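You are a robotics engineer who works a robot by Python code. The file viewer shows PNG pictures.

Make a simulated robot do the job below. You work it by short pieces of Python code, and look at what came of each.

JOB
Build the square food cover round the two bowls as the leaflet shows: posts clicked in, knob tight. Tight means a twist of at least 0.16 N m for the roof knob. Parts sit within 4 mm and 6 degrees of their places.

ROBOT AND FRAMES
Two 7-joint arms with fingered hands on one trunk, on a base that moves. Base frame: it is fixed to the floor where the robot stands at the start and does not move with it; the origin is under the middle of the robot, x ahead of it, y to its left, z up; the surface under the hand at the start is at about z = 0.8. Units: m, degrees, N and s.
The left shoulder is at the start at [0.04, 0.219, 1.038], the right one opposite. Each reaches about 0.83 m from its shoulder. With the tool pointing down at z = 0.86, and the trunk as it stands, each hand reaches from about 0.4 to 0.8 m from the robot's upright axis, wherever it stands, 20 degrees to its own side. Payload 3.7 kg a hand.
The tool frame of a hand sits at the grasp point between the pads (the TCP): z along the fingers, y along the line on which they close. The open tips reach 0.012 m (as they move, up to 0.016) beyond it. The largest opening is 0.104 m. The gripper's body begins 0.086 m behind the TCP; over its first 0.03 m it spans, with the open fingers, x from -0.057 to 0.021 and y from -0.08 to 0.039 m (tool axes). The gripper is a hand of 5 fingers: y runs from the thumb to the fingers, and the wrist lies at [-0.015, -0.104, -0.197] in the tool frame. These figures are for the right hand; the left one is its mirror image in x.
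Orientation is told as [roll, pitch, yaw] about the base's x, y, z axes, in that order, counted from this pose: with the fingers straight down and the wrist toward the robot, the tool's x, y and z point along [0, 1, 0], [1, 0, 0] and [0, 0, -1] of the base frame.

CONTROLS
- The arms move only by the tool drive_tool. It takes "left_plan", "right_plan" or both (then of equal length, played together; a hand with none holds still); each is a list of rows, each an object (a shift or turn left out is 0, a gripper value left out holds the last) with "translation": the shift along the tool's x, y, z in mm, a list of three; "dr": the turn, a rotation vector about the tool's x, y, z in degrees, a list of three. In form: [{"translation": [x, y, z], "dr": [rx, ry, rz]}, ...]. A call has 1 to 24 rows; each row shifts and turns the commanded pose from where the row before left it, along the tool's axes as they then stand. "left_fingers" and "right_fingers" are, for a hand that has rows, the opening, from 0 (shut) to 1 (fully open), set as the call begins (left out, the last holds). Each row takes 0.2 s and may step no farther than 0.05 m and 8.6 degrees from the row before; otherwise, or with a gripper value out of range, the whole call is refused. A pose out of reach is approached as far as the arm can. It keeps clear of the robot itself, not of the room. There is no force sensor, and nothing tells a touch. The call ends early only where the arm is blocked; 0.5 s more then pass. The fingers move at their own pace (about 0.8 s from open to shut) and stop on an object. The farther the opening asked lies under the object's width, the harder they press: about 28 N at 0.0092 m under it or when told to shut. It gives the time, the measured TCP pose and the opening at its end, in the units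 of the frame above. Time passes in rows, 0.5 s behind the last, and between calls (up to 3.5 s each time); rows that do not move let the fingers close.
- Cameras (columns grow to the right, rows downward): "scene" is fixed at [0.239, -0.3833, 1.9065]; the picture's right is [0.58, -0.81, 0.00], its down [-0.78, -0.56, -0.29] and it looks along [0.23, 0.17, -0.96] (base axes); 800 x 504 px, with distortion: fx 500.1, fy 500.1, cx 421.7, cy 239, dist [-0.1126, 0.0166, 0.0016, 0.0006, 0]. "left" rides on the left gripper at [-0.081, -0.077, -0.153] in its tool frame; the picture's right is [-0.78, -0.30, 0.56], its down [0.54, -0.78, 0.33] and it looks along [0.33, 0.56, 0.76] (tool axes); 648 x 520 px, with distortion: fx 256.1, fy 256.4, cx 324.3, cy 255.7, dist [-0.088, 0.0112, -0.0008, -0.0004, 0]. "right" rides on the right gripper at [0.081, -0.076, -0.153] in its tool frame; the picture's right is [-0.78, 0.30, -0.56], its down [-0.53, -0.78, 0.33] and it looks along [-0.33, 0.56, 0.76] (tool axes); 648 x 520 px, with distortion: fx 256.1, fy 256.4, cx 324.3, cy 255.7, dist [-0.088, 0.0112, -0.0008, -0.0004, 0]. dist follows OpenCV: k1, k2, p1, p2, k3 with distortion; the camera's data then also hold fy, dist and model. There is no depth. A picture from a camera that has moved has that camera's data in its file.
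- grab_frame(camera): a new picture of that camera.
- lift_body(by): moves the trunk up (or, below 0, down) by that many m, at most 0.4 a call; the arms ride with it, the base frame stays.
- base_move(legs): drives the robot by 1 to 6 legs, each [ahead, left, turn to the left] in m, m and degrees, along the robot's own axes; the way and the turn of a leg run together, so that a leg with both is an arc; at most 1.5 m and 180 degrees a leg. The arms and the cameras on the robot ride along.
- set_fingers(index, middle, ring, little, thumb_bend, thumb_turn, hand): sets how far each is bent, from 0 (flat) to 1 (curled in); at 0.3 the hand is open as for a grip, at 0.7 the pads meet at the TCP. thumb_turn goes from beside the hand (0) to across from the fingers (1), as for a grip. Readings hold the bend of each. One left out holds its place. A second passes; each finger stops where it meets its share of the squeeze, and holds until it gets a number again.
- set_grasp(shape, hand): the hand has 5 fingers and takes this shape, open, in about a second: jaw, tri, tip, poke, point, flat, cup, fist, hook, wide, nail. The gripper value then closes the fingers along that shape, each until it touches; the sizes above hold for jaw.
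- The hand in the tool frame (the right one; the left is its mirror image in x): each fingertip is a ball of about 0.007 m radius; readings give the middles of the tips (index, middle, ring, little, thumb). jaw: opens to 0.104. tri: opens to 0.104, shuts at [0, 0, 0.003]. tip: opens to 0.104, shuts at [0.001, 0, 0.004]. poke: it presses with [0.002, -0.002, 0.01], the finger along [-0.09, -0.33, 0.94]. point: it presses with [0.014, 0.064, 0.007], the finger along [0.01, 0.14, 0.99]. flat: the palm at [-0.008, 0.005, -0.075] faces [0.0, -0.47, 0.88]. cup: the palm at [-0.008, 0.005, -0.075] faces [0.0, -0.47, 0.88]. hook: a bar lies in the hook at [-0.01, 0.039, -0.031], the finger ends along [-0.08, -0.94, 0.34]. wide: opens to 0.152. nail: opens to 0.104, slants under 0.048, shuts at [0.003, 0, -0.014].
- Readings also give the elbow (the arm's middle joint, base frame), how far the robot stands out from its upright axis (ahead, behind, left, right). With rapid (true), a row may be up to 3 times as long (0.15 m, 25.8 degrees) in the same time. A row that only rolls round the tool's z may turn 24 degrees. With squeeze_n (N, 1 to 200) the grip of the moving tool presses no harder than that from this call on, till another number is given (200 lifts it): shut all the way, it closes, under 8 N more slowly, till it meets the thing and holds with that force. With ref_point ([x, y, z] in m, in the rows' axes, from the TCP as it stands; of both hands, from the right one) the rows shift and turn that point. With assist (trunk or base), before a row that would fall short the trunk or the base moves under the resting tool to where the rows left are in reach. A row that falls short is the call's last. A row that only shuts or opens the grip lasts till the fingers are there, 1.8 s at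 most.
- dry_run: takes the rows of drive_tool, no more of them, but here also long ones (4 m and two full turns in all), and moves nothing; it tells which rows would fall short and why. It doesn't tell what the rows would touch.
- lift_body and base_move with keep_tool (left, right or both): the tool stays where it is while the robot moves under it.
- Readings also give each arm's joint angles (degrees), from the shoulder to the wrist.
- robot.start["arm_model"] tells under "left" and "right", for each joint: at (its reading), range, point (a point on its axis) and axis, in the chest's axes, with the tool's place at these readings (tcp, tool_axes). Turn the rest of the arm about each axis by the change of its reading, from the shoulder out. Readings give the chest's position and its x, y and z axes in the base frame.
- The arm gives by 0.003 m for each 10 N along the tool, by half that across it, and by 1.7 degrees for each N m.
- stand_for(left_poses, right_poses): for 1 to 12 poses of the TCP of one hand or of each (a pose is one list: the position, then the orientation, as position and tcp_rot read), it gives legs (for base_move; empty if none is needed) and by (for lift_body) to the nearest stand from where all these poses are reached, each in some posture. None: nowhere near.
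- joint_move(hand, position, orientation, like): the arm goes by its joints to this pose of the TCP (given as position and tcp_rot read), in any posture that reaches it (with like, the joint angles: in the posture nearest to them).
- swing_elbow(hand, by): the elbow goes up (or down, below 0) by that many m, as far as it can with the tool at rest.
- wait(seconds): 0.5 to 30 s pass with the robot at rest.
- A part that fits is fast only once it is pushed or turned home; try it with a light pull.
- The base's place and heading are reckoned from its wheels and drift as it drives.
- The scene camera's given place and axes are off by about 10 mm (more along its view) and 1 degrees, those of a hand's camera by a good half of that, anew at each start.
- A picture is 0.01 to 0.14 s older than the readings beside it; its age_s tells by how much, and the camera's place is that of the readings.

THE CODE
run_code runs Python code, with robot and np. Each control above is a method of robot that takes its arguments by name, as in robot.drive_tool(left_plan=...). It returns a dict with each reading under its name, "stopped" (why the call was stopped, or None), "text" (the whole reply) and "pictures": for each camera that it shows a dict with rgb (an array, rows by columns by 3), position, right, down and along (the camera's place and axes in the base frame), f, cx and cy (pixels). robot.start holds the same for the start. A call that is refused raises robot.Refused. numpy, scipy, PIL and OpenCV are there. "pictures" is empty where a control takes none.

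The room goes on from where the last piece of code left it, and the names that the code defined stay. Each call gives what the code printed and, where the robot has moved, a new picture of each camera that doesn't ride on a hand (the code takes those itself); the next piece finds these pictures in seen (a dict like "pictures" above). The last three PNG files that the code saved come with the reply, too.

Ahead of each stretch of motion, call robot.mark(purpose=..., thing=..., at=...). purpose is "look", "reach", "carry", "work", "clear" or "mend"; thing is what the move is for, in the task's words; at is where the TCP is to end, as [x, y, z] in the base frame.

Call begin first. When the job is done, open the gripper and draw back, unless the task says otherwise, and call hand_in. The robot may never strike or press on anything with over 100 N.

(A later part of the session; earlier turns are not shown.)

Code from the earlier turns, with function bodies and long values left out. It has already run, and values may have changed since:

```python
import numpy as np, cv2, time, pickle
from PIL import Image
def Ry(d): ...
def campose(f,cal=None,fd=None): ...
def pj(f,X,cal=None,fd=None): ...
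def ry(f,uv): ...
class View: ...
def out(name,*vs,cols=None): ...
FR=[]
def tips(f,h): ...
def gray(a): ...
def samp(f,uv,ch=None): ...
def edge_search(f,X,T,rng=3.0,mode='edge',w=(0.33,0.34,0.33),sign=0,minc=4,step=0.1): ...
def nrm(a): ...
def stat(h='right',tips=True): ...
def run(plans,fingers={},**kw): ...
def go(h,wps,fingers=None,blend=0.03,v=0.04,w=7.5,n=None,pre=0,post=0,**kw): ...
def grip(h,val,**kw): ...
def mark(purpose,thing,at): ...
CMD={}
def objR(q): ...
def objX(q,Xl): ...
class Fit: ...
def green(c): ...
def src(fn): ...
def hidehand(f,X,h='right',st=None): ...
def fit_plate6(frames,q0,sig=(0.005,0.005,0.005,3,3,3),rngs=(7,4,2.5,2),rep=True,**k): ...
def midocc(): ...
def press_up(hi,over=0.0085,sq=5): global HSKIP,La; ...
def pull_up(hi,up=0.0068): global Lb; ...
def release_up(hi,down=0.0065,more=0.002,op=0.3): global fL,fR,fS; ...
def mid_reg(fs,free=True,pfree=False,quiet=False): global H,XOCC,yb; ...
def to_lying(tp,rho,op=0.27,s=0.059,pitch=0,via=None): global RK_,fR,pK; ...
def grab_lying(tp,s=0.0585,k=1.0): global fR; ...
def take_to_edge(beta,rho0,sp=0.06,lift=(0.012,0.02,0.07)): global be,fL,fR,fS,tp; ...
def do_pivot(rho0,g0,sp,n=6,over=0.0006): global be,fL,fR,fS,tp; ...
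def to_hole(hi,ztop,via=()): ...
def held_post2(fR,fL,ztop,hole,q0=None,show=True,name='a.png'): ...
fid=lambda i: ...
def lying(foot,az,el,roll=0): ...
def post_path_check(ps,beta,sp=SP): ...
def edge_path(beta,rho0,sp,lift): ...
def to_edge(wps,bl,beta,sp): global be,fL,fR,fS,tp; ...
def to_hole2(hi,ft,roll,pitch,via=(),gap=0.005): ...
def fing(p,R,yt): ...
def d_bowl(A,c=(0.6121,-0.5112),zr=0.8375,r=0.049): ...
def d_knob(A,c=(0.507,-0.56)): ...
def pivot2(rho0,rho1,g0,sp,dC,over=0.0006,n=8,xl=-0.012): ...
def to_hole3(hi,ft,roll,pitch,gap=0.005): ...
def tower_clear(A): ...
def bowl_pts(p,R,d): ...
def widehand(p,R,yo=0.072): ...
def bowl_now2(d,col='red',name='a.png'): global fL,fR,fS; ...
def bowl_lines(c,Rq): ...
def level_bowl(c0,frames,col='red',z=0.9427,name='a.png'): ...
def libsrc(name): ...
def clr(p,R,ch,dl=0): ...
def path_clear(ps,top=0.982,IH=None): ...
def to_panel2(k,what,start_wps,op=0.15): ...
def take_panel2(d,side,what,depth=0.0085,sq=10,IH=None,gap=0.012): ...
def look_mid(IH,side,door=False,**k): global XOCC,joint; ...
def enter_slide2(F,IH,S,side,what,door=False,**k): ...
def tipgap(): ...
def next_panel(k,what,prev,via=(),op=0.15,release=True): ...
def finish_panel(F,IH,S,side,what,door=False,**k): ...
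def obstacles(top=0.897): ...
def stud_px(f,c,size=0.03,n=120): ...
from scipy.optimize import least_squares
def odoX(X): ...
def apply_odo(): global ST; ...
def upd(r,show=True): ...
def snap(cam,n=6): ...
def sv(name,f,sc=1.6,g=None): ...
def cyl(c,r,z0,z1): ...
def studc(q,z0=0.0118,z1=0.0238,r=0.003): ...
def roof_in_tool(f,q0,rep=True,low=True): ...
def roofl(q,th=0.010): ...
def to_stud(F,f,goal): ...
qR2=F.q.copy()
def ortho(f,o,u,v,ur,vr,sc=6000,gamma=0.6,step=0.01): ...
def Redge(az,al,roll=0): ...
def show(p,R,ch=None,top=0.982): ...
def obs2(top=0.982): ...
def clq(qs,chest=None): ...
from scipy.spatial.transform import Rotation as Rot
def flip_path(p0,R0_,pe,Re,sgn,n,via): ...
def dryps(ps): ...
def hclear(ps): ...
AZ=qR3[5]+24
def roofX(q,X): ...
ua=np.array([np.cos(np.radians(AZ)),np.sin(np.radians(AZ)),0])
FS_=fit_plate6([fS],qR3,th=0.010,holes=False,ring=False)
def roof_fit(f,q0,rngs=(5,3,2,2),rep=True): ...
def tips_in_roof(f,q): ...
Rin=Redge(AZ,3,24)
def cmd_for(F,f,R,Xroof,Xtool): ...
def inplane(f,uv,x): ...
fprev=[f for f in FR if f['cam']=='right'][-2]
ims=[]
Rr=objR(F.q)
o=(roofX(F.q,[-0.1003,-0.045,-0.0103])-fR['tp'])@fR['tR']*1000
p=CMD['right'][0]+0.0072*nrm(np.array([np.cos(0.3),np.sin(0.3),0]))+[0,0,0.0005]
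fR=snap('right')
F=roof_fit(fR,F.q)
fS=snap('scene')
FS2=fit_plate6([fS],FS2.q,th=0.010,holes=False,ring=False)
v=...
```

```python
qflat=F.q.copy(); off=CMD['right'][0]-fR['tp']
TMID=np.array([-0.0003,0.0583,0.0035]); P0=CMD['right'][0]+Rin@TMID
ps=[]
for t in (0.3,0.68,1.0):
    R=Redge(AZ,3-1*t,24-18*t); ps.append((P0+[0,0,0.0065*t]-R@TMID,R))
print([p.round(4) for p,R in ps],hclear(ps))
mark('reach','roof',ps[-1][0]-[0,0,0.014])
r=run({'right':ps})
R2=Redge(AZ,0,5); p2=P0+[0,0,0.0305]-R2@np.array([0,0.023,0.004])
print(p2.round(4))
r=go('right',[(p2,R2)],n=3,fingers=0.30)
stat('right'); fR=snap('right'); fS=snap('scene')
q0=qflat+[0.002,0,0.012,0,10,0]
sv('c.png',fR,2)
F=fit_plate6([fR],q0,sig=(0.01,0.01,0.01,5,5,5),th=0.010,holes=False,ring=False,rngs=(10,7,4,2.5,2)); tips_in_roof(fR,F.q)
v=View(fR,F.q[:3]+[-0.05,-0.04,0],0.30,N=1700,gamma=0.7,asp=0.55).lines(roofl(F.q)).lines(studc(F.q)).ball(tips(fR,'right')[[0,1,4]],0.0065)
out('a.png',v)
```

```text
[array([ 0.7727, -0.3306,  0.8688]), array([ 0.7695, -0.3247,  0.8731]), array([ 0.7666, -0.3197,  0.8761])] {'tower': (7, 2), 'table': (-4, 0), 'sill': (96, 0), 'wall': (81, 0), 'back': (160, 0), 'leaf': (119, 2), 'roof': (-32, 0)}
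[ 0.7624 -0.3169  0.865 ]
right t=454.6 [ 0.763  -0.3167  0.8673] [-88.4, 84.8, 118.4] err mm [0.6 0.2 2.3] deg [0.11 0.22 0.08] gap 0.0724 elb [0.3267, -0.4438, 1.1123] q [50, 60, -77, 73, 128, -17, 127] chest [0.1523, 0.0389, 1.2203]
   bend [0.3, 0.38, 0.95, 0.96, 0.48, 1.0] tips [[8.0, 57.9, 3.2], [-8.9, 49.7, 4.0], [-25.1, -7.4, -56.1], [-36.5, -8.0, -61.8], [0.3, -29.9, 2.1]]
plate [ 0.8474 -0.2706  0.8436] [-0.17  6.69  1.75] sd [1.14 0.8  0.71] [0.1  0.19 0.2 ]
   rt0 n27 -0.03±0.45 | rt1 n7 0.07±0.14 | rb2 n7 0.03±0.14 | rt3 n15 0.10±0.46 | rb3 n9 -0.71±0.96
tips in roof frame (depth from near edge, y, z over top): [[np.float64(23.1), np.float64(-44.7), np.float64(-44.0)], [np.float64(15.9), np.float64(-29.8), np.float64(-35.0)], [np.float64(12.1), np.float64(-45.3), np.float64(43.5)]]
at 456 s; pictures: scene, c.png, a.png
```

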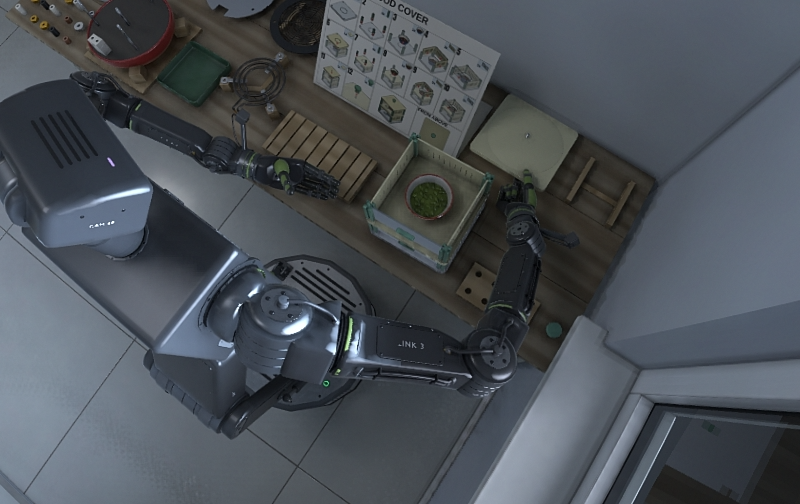

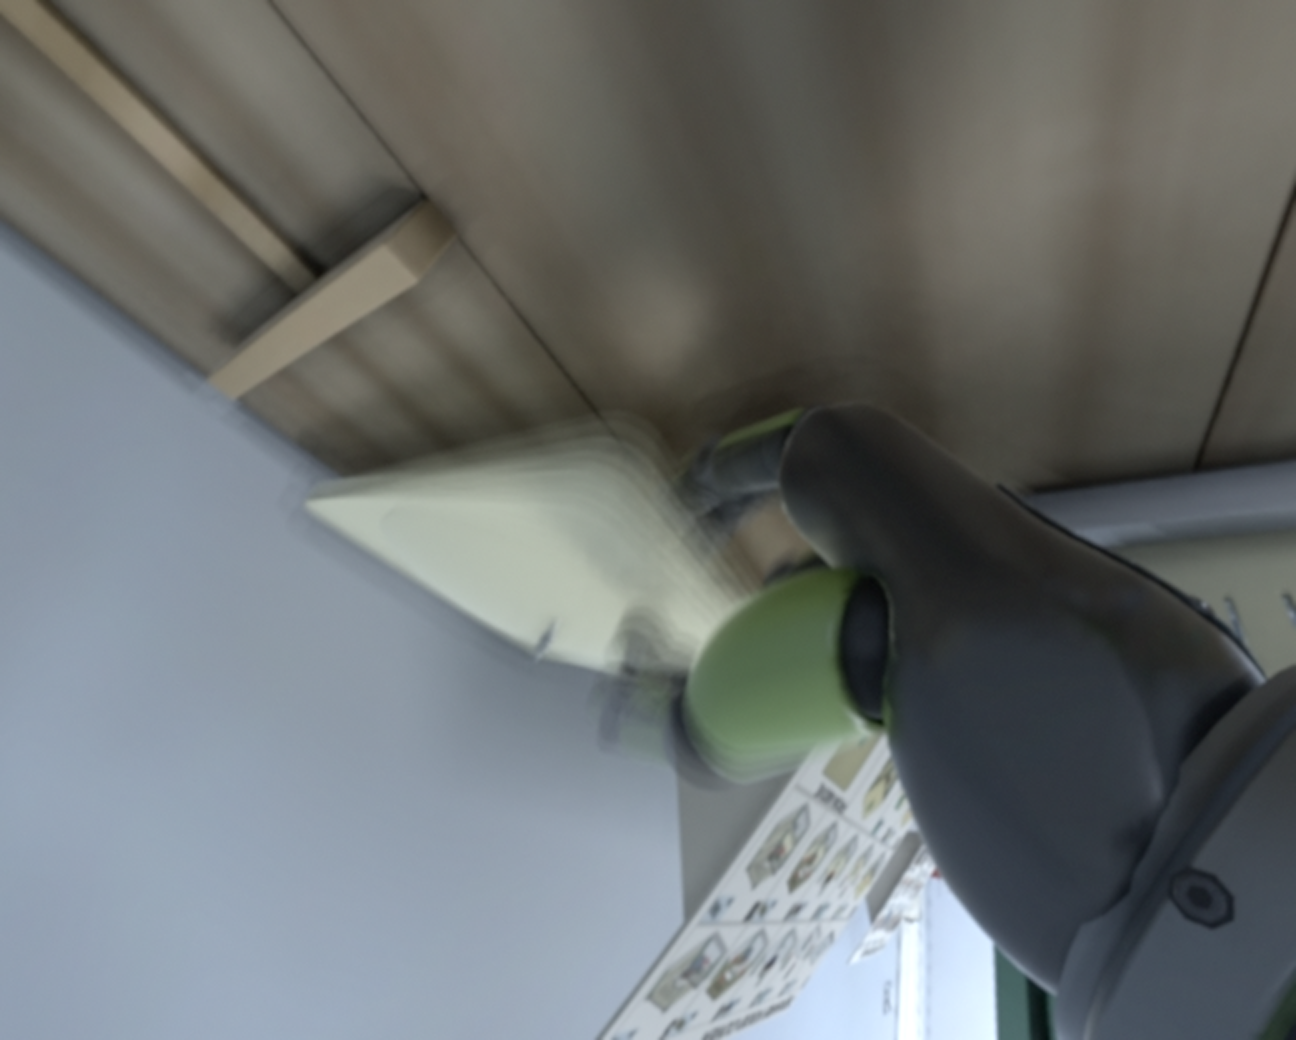

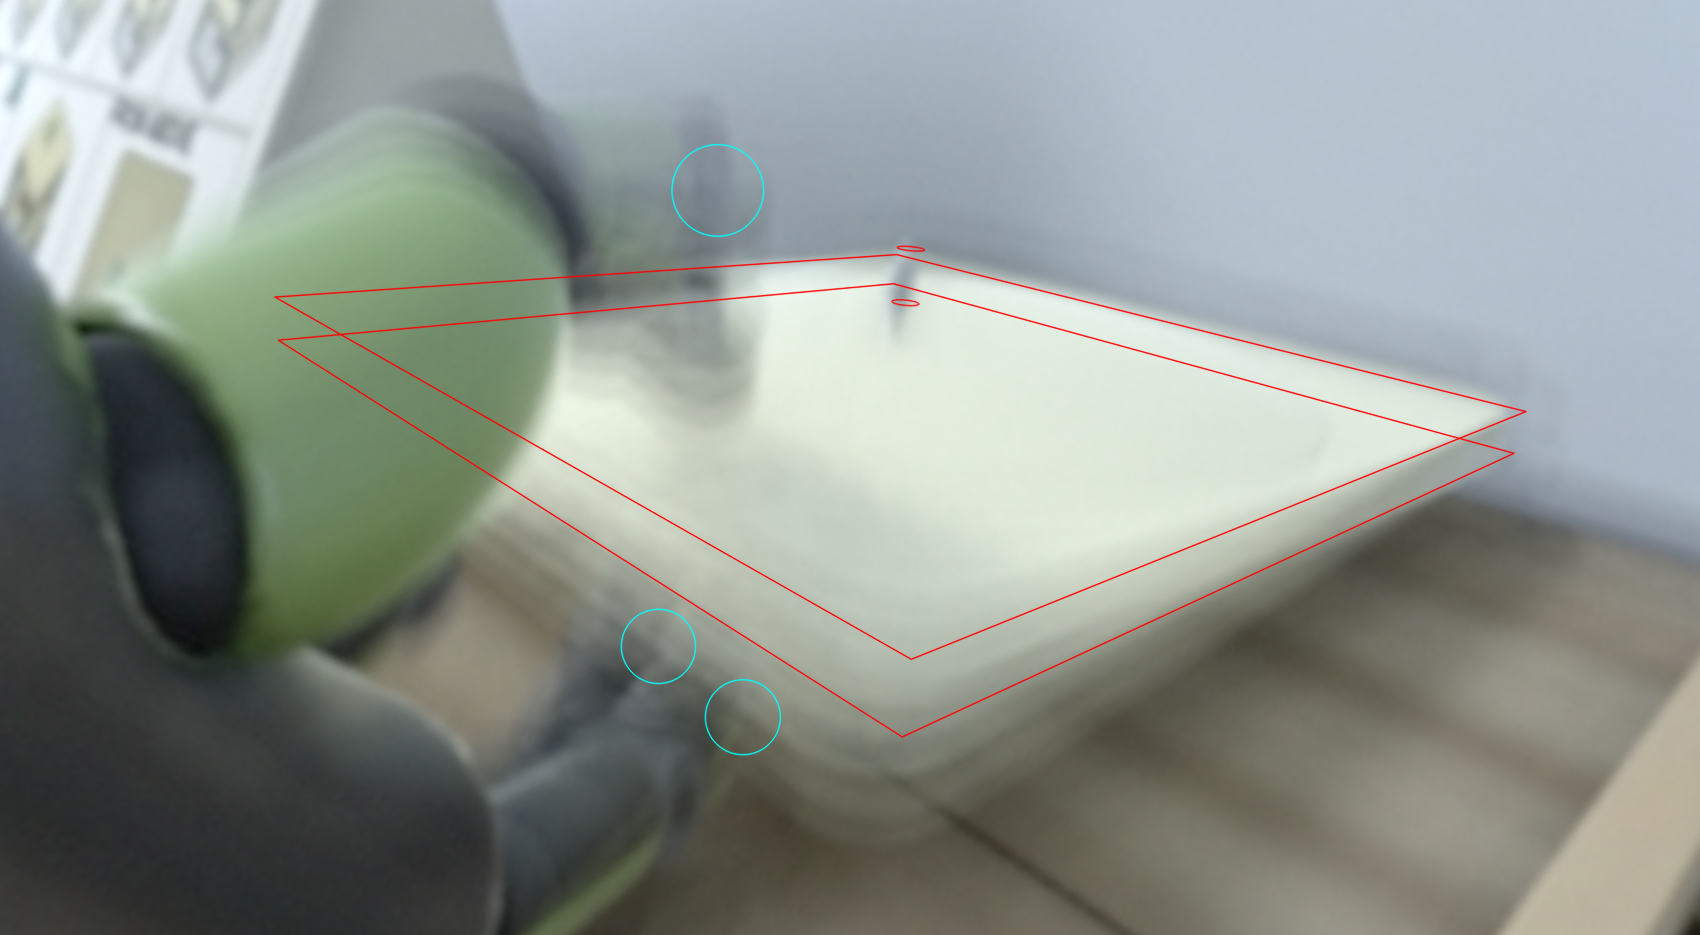

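```python
r=upd(robot.wait(seconds=0.5)); stat('right'); fR=snap('right'); fS=snap('scene')
F=fit_plate6([fR],F.q+[0,0,0.002,0,2,0],sig=(0.01,0.01,0.01,5,5,5),th=0.010,holes=False,ring=False,rngs=(10,7,4,2.5,2)); tips_in_roof(fR,F.q)
v=View(fR,F.q[:3]+[-0.05,-0.04,0],0.30,N=1700,gamma=0.7,asp=0.55).lines(roofl(F.q)).lines(studc(F.q)).ball(tips(fR,'right')[[0,1,4]],0.0065)
out('a.png',v)
```

```text
right t=456.6 [ 0.7627 -0.3176  0.8673] [-87.8, 84.8, 119.0] err mm [ 0.3 -0.7  2.3] deg [0.09 0.27 0.08] gap 0.0313 elb [0.3239, -0.4439, 1.1118] q [50, 60, -77, 73, 128, -17, 127] chest [0.1528, 0.0385, 1.2203]
   bend [0.58, 0.57, 0.95, 0.96, 0.56, 1.0] tips [[9.5, 22.4, 4.2], [-8.9, 23.1, 5.1], [-25.1, -7.4, -56.1], [-36.5, -8.0, -61.8], [0.3, -26.7, 3.0]]
plate [ 0.8431 -0.2738  0.8501] [-0.31 10.15  1.88] sd [0.89 0.53 0.46] [0.08 0.1  0.16]
   rt0 n27 -0.03±0.62 | rt1 n5 -0.52±0.25 | rt2 n8 0.04±0.24 | rb2 n7 -0.39±0.13 | rt3 n26 -0.20±0.09 | rb3 n21 0.80±0.13
tips in roof frame (depth from near edge, y, z over top): [[np.float64(27.6), np.float64(-46.2), np.float64(-19.1)], [np.float64(20.6), np.float64(-29.1), np.float64(-19.4)], [np.float64(16.0), np.float64(-42.3), np.float64(29.4)]]
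at 457 s; pictures: scene, a.png
```

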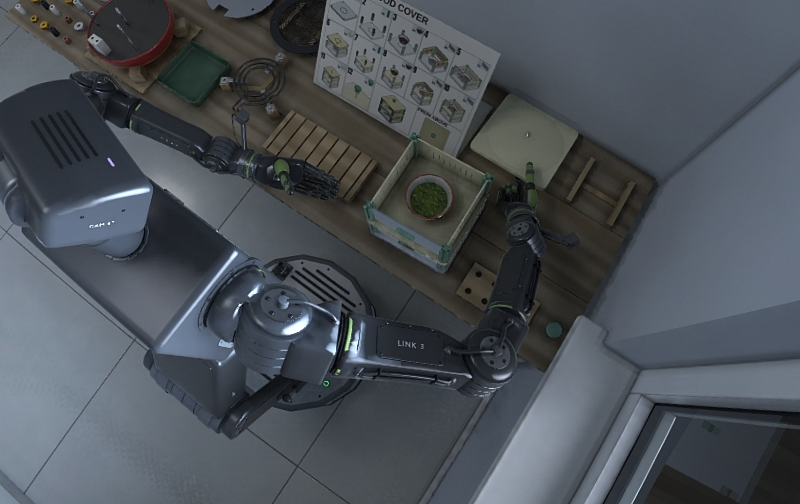

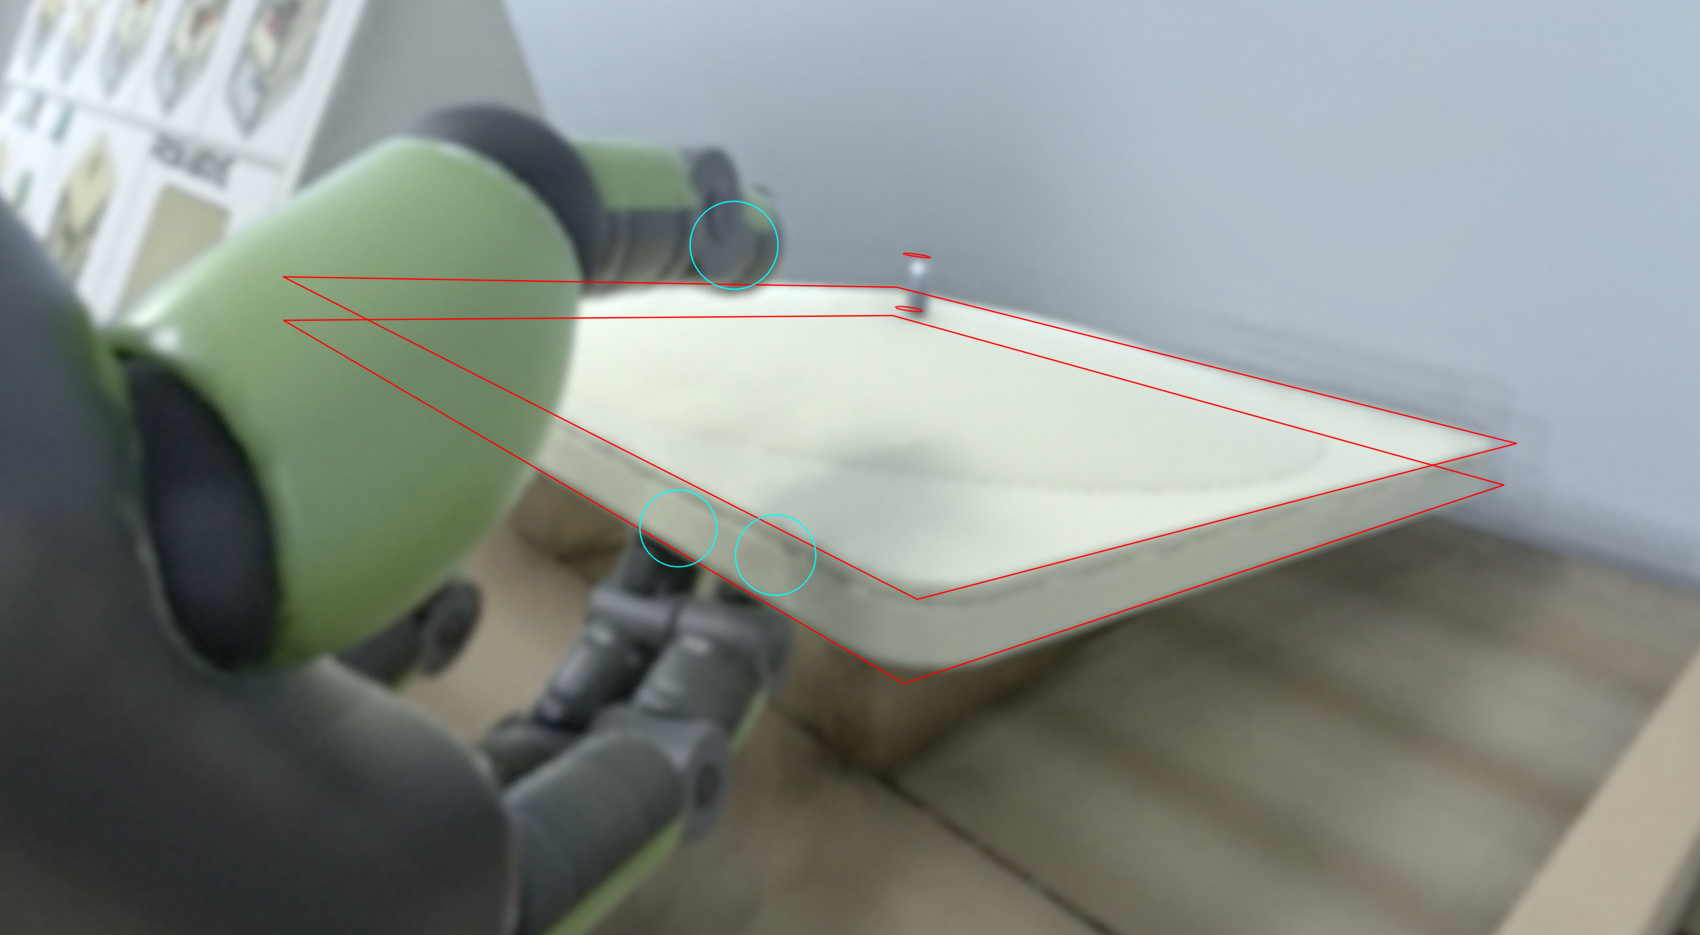

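```python
RF=dict(h=0.1003,th=0.0103,Rd=0.0870,Hd=0.0118,rc=0.010)
def dome_hides(Xl,cl,m=0.0008):
    t=np.linspace(0.02,0.9,45)[None,:,None]; P=Xl[:,None]+(cl-Xl)[:,None]*t; r2=(P[...,0]**2+P[...,1]**2)/RF['Rd']**2
    return ((r2<1)&(P[...,2]<RF['Hd']*(1-r2)+m)).any(1)
def roof_obs(F,f,rng,hide=None,rim=True,stud=True,getq=lambda q:q[:6],edges='0123'):
    q=getq(F.q); R=objR(q); h=RF['h']; th=RF['th']; cl=R.T@(campose(f)[0]-q[:3]); hide=hide or hidehand
    s_=np.linspace(-0.088,0.088,36); mk=lambda Xl:(lambda p,Xl=Xl:objX(getq(p),Xl))
    for k,nv in enumerate(([1,0,0],[0,1,0],[-1,0,0],[0,-1,0])):
        if str(k) not in edges: continue
        nv=np.array(nv,float); t=np.cross([0,0,1],nv); face=cl@nv-h; T=np.tile(R@t,(len(s_),1))
        for lv,z in (('t',0),('b',-th)):
            if lv=='b' and face<0.02 and cl[2]>-th: continue
            if lv=='t' and face<0.02 and cl[2]<0: continue
            Xl=nv*h+s_[:,None]*t+[0,0,z]; X=objX(q,Xl); u=pj(f,X); tt=pj(f,X+T*1e-4)-u; nn=np.c_[tt[:,1],-tt[:,0]]; nn/=np.linalg.norm(nn,axis=1)[:,None]
            ins=objX(q,Xl-nv*0.002) if (lv=='t' and cl[2]>0) or (lv=='b' and face<0.02) else objX(q,Xl+[0,0,0.002 if lv=='b' else -0.002])
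            sg=int(np.sign(np.median(((pj(f,ins)-u)*nn).sum(1)))) or 1
            wside=np.abs(((pj(f,objX(q,Xl+[0,0,-th if lv=='t' else th]))-u)*nn).sum(1))
            if face>0 and np.median(wside)<4.5: continue
            sil=(lv=='b') or face<0
            ok,uv,n=edge_search(f,X,T,min(rng,0.6*np.median(wside)) if face>0 else rng,'edge',w=(0.45,0.45,0.1) if not sil else (0.6,0.6,-0.2),sign=sg,minc=3)
            ci=samp(f,(uv+sg*n*2.2)[None])[0]; ok&=(gray(ci)>45)&(ci[:,2]<ci[:,1]-2)&(green(ci)<16)&~hide(f,X)
            if face<0 and lv=='t': ok&=~dome_hides(Xl,cl)
            if not sil: co=samp(f,(uv-sg*n*2.2)[None])[0]; ok&=(co[:,2]<co[:,1]-2)&(green(co)<16)&(gray(co)>0.45*gray(ci))
            if ok.sum()>=4: F.add(lv+str(k),f,mk(Xl[ok]),uv[ok],n[ok],0.35)
    if rim and cl[2]>0.02 and f['cam']!='scene':
        a=np.linspace(0,2*np.pi,72,endpoint=False); U=np.c_[np.cos(a),np.sin(a),0*a]*RF['Rd']; T=np.c_[-np.sin(a),np.cos(a),0*a]@R.T
        ok,uv,n=edge_search(f,objX(q,U),T,min(rng,2.5),'ridge',(0.33,0.34,0.33),1,0.8); col=samp(f,uv[None])[0]
        ok&=(gray(col)>60)&(col[:,2]<col[:,1]-2)&~hide(f,objX(q,U))&~dome_hides(U*1.01,cl,-0.0003)
        if ok.sum()>8: F.add('rim',f,mk(U[ok]),uv[ok],n[ok],0.6)
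    if stud and cl[2]>-0.005:
        Xl=np.array([[0,0,RF['Hd']+z] for z in(0.0015,0.003,0.0045)]); X=objX(q,Xl)
        if cl[2]/np.linalg.norm(cl)<0.6 and not hide(f,X).any():
            ok,uv,n=edge_search(f,X,np.tile(R[:,2],(3,1)),min(rng,4),'ridge',(0.5,0.5,0),1,3)
            if ok.sum()>=2: F.add('stud',f,mk(Xl[ok]),uv[ok],n[ok],0.3)
def fit_roof(frames,q0,sig=(0.01,0.01,0.01,5,5,5),rngs=(6,4,2.5,2,2),rep=True,**k):
    F=Fit(q0,sig)
    for r in rngs:
        F.o=[]
        for f in frames: roof_obs(F,f,r if f['cam']!='scene' else min(r,3),**k)
        F.solve()
    if rep: print('roof',F.q[:3].round(4),F.q[3:].round(2),'sd',(F.sd[:3]*1000).round(2),F.sd[3:].round(2)); F.report()
    return F
# dome rim radius from the top-down picture
f=fid(496); a=np.linspace(0,2*np.pi,72,endpoint=False); U=np.c_[np.cos(a),np.sin(a),0*a]
ok,uv,n=edge_search(f,objX(qR2,U*0.088),np.c_[-np.sin(a),np.cos(a),0*a],5,'ridge',(0.33,0.34,0.33),1,0.8); ok&=~hidehand(f,objX(qR2,U*0.088))
pos,d=ry(f,uv[ok]); P=pos+d*((qR2[2]-pos[2])/d[:,2])[:,None]; rr=np.linalg.norm(P[:,:2]-qR2[:2],axis=1); print('rim r',np.percentile(rr,[10,25,50,75,90]).round(4),ok.sum())
RF['Rd']=float(np.median(rr))
fl=[f for f in FR if f['cam']=='right' and abs(f['st']['clock']-452.6)<0.05][0]; fit_roof([fl],qflat)
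F=fit_roof([fR],F.q); tips_in_roof(fR,F.q)
v=View(fR,F.q[:3]+[-0.05,-0.04,0],0.30,N=1700,gamma=0.7,asp=0.55).lines(roofl(F.q)).lines(studc(F.q)); F.draw(v)
out('a.png',v)
```

```text
rim r [0.0917 0.0917 0.0917 0.0917 0.0917] 4
roof [ 0.8415 -0.274   0.8367] [-0.33  0.26  2.88] sd [0.38 0.35 0.17] [0.05 0.06 0.11]
   rt0 n36 -0.01±0.24 | rt1 n20 -0.01±0.10 | rt3 n33 -0.30±0.09 | rb3 n33 0.30±0.09 | rrim n20 -0.50±0.49 | rstud n3 0.23±0.16
roof [ 0.8443 -0.2734  0.8493] [-0.52 10.12  1.9 ] sd [0.51 0.3  0.27] [0.07 0.07 0.12]
   rt0 n17 -0.10±0.18 | rt1 n4 0.08±0.08 | rt2 n11 0.52±0.26 | rb2 n13 -0.24±0.23 | rt3 n30 -0.31±0.10 | rb3 n29 0.29±0.09 | rrim n18 -0.42±0.43 | rstud n3 1.96±0.05
tips in roof frame (depth from near edge, y, z over top): [[np.float64(26.3), np.float64(-46.5), np.float64(-18.6)], [np.float64(19.3), np.float64(-29.4), np.float64(-18.8)], [np.float64(14.7), np.float64(-42.8), np.float64(29.8)]]
at 457 s; pictures: a.png
```

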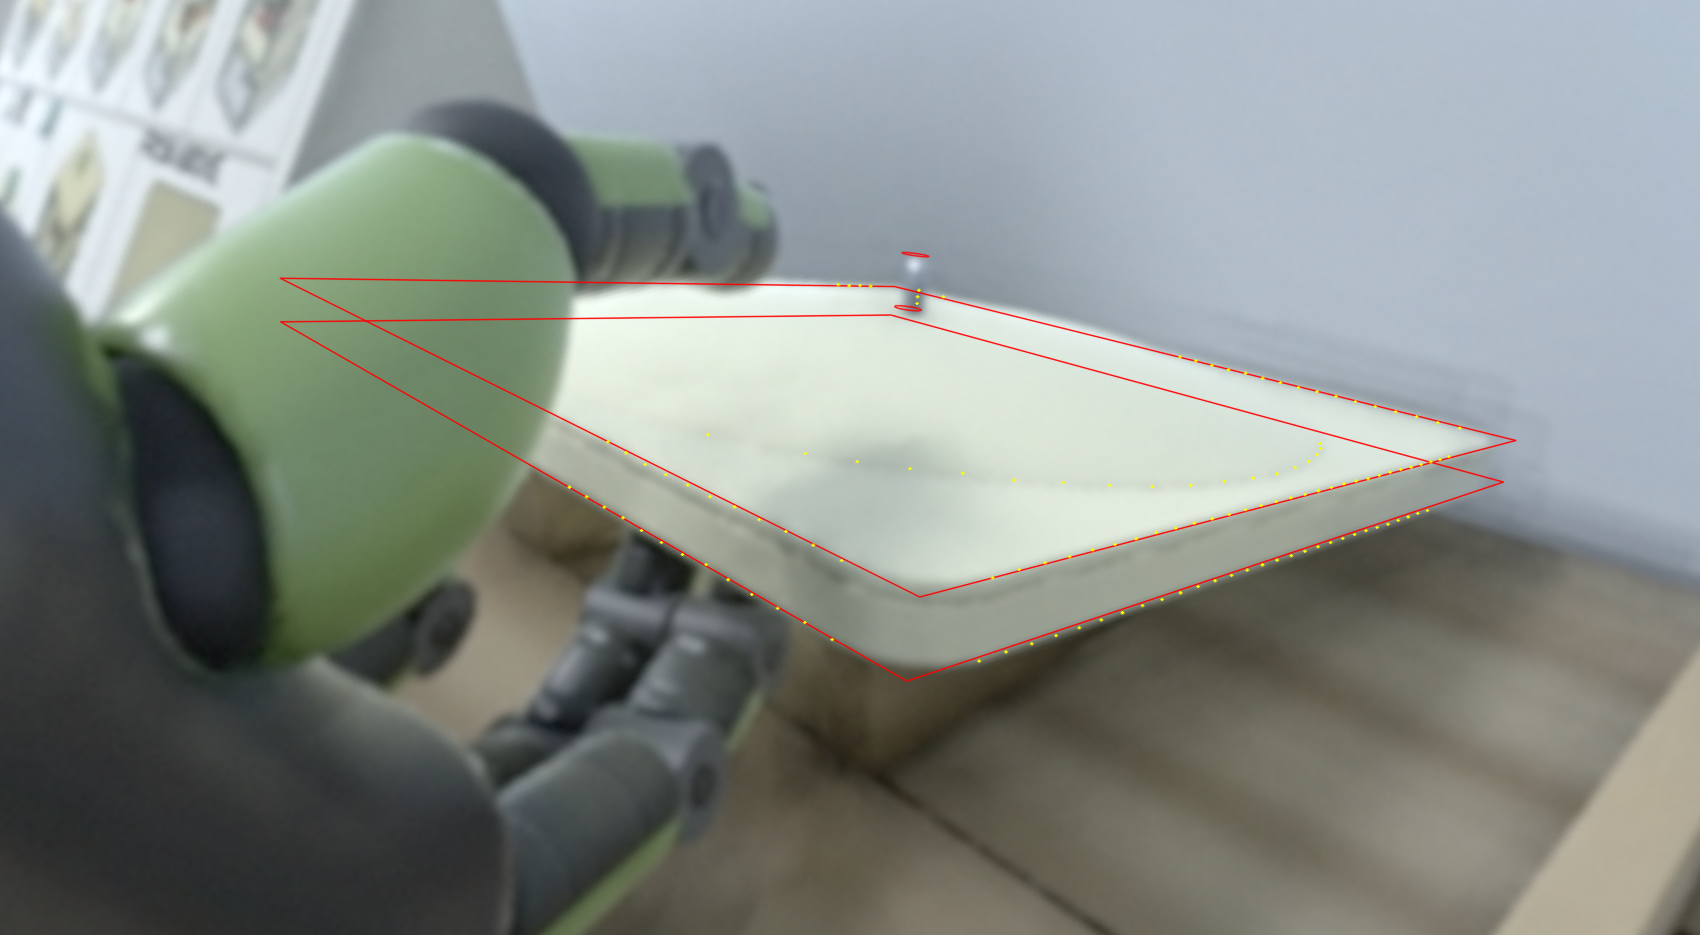

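```python
r=grip('right',0,squeeze_n=28); stat('right')
r=upd(robot.wait(seconds=0.5)); stat('right'); fR=snap('right'); fS=snap('scene')
F=fit_roof([fR],F.q+[0,0,0.005,0,4,0],rngs=(10,7,4,2.5,2,2),stud=False); tips_in_roof(fR,F.q)
v=View(fR,F.q[:3]+[-0.05,-0.04,0],0.30,N=1700,gamma=0.7,asp=0.55).lines(roofl(F.q)).lines(studc(F.q)).ball(tips(fR,'right')[[0,1,4]],0.0065); F.draw(v)
out('a.png',v)
```

```text
right t=459.4 [ 0.762  -0.3175  0.8664] [-85.7, 84.8, 121.1] err mm [-0.4 -0.6  1.4] deg [-0.01  0.43  0.09] gap 0.0129 elb [0.3272, -0.4461, 1.1144] q [50, 60, -78, 73, 127, -17, 127] chest [0.1523, 0.0374, 1.2208]
   bend [0.62, 0.62, 1.0, 1.0, 0.72, 1.0] tips [[8.9, 18.2, 2.7], [-8.9, 18.3, 2.4], [-25.2, -5.4, -64.4], [-37.1, -5.8, -70.3], [-0.1, -1.7, 0.8]]
right t=459.9 [ 0.762  -0.3175  0.8664] [-85.7, 84.8, 121.1] err mm [-0.4 -0.6  1.4] deg [-0.01  0.43  0.09] gap 0.0129 elb [0.3272, -0.4461, 1.1144] q [50, 60, -78, 73, 127, -17, 127] chest [0.1523, 0.0374, 1.2208]
   bend [0.62, 0.62, 1.0, 1.0, 0.72, 1.0] tips [[8.9, 18.2, 2.7], [-8.9, 18.3, 2.4], [-25.5, -5.2, -65.7], [-36.8, -4.8, -69.8], [-0.1, -1.7, 0.8]]
roof [ 0.8471 -0.2602  0.8505] [ 0.33 13.    4.5 ] sd [7.49 3.94 3.99] [0.35 0.69 1.11]
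   rt0 n13 -0.01±0.08 | rb2 n5 -0.24±0.75 | rb3 n36 0.00±0.08
tips in roof frame (depth from near edge, y, z over top): [[np.float64(18.7), np.float64(-56.4), np.float64(-20.5)], [np.float64(11.6), np.float64(-40.1), np.float64(-20.9)], [np.float64(9.9), np.float64(-50.0), np.float64(-1.5)]]
at 460 s; pictures: scene, a.png
```

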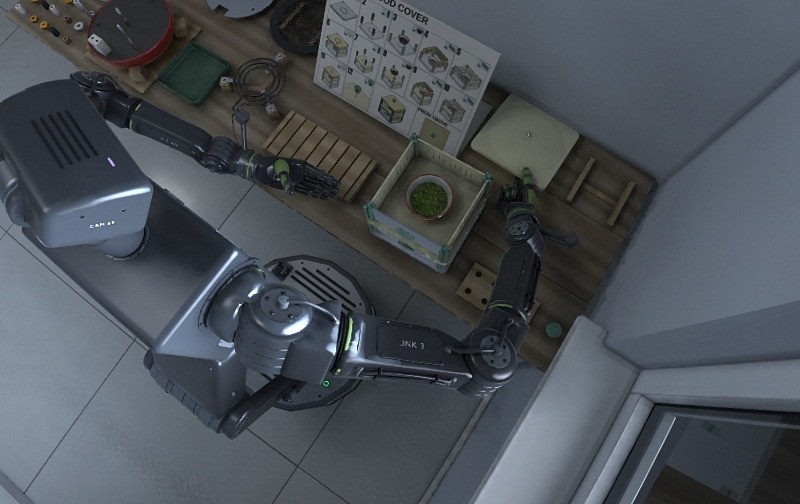

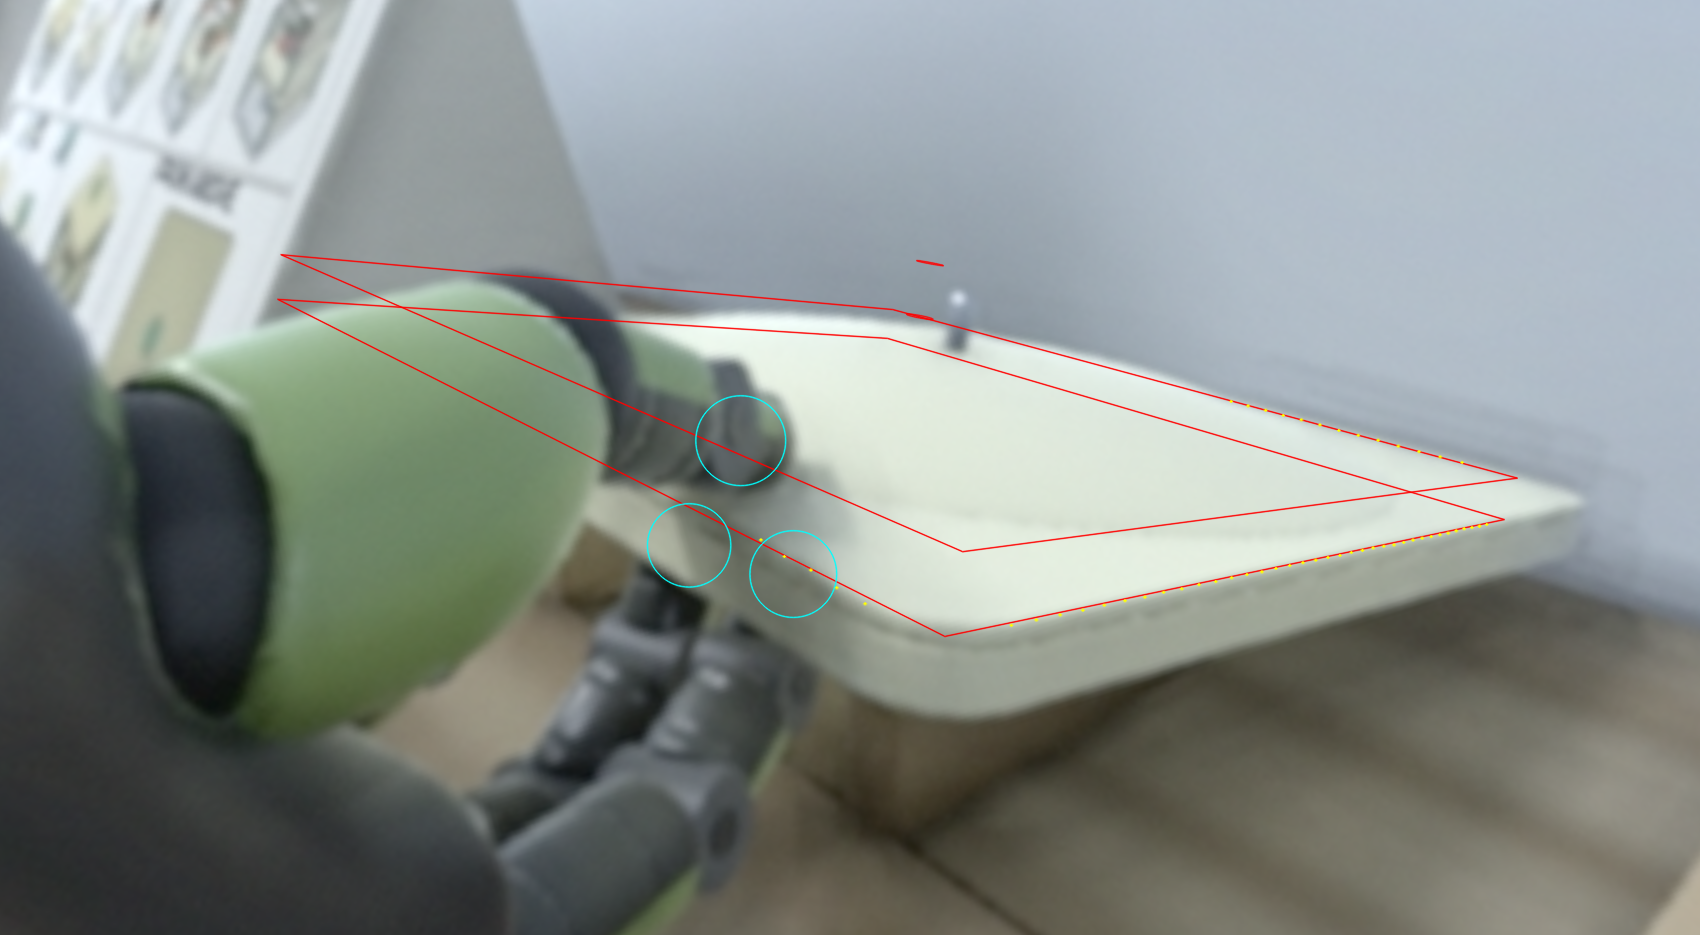

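```python
RF['th']=0.011
q0=np.array([0.8443,-0.2734,0.851,-0.4,11,2.0])
F=fit_roof([fR],q0,rngs=(5,4,2.5,2,2),stud=False); tips_in_roof(fR,F.q)
F2=fit_roof([fS],F.q,stud=False)
v=View(fR,F.q[:3]+[-0.05,-0.04,0],0.30,N=1700,gamma=0.7,asp=0.5).lines(roofl(F.q,0.011)).lines(studc(F.q)); F.draw(v)
v2=View(fR,fR['tp']-[0,0,0.012],0.09,N=1700,gamma=0.6,asp=0.5)
out('a.png',v,v2,cols=1)
```

```text
roof [ 0.8442 -0.2735  0.8475] [-0.13 10.81  0.8 ] sd [0.87 0.38 0.49] [0.14 0.09 0.14]
   rt0 n17 -0.08±0.11 | rt2 n4 -0.04±0.49 | rt3 n31 -0.00±0.13 | rb3 n30 0.01±0.16 | rrim n18 -0.21±0.16
tips in roof frame (depth from near edge, y, z over top): [[np.float64(24.3), np.float64(-48.3), np.float64(-14.6)], [np.float64(16.2), np.float64(-32.5), np.float64(-14.6)], [np.float64(15.8), np.float64(-42.6), np.float64(4.8)]]
roof [ 0.8458 -0.2746  0.8483] [-0.22 10.3   0.44] sd [6.84 1.93 8.67] [0.99 4.14 0.75]
   st0 n36 -0.00±0.08 | st1 n36 0.00±0.06
at 460 s; pictures: a.png
```

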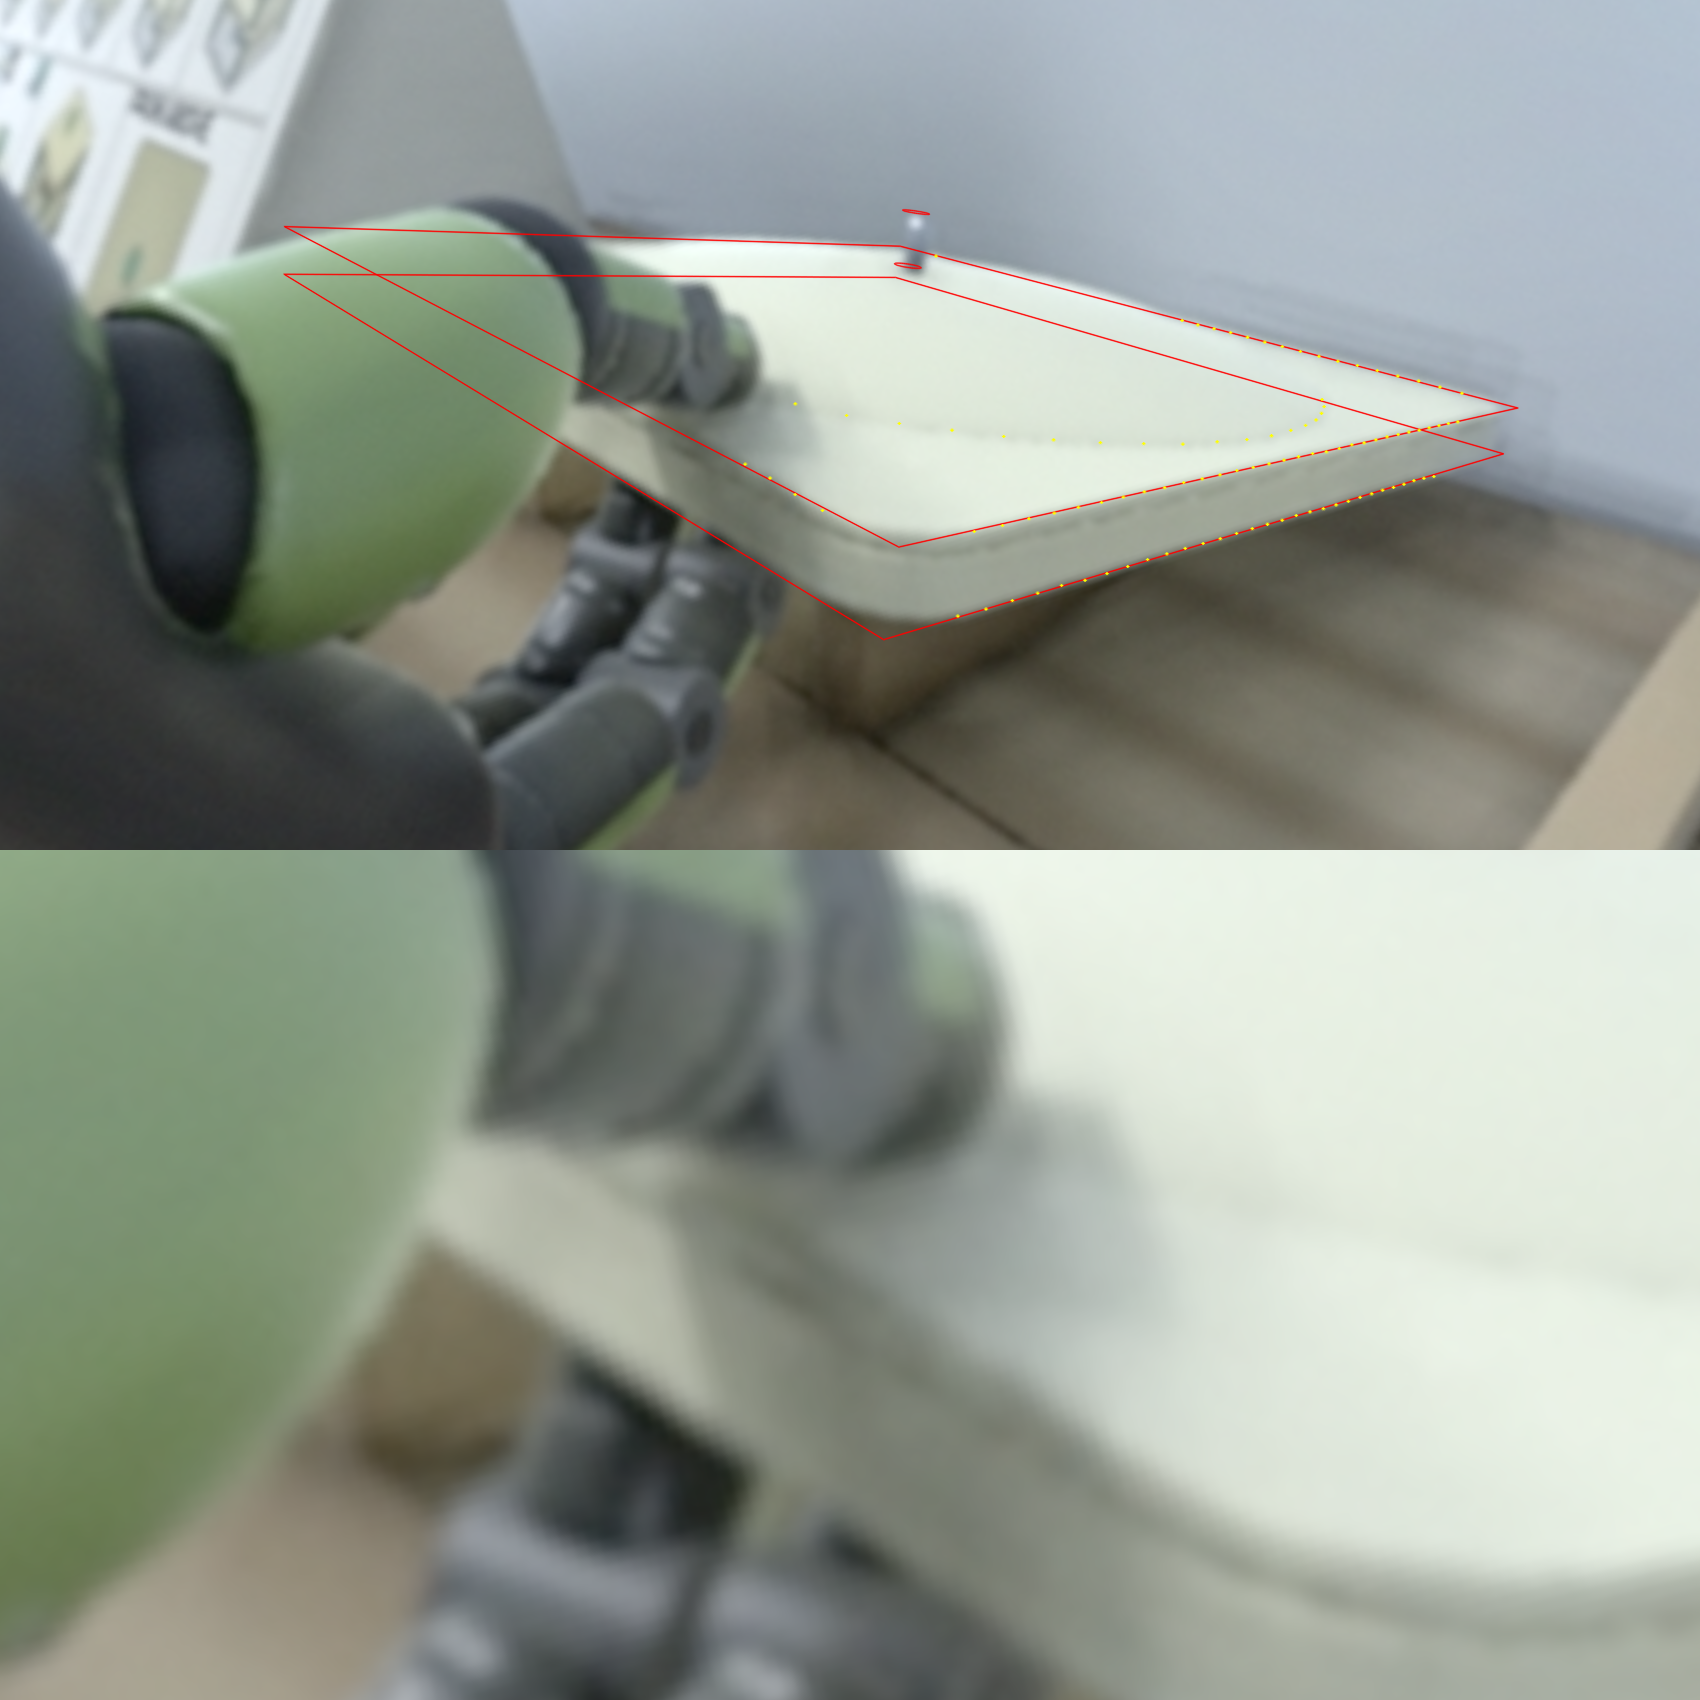

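```python
def inhand(F,f): return f['tR'].T@(F.q[:3]-f['tp']), f['tR'].T@objR(F.q)
def q_from(IH,p,R):
    Rr=R@IH[1]; return np.r_[p+R@IH[0],eul(Rr)]
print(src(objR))
def eul(Rr):
    s=least_squares(lambda a:(objR(np.r_[0,0,0,a])-Rr).ravel(),np.zeros(3)); return s.x
def ih_print(IH,IH0=None):
    s='in hand %s'%((IH[0]*1000).round(1))
    if IH0 is not None: s+=' d %s rot(tool) %s'%(((IH[0]-IH0[0])*1000).round(1),np.degrees(Rot.from_matrix(IH[1]@IH0[1].T).as_rotvec()).round(2))
    print(s)
IHR0=inhand(F,fR); ih_print(IHR0)
mark('carry','roof',[0.487,-0.228,1.0])
p0,R0_=CMD['right']; R1=Ry(-4)@R0_
r=go('right',[(p0+[0,-0.008,0.014],R1)],n=4)
stat('right'); fR=snap('right')
F=fit_roof([fR],q_from(IHR0,fR['tp'],fR['tR']),rngs=(5,4,2.5,2,2),stud=False); tips_in_roof(fR,F.q); IHR=inhand(F,fR); ih_print(IHR,IHR0)
v=View(fR,F.q[:3]+[-0.05,-0.04,0],0.30,N=1700,gamma=0.7,asp=0.5).lines(roofl(F.q,0.011)).lines(studc(F.q)); F.draw(v)
out('a.png',v)
```

```text
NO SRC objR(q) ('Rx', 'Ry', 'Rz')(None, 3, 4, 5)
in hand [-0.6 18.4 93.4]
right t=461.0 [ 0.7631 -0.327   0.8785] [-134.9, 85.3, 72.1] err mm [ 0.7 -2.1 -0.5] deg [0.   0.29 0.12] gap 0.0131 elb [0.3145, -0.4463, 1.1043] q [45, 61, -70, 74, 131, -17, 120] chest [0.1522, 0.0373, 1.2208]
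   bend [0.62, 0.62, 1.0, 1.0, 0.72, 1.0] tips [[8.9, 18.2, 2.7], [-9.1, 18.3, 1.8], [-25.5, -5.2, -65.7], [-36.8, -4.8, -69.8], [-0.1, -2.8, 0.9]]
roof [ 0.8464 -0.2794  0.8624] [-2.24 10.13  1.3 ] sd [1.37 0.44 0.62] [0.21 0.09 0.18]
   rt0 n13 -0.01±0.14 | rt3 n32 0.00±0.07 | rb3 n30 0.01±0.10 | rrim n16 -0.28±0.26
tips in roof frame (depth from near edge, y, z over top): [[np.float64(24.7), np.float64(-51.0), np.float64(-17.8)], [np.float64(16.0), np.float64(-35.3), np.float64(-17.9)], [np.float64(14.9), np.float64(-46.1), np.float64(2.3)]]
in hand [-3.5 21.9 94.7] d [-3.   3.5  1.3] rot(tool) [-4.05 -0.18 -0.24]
at 461 s; pictures: scene, a.png
```

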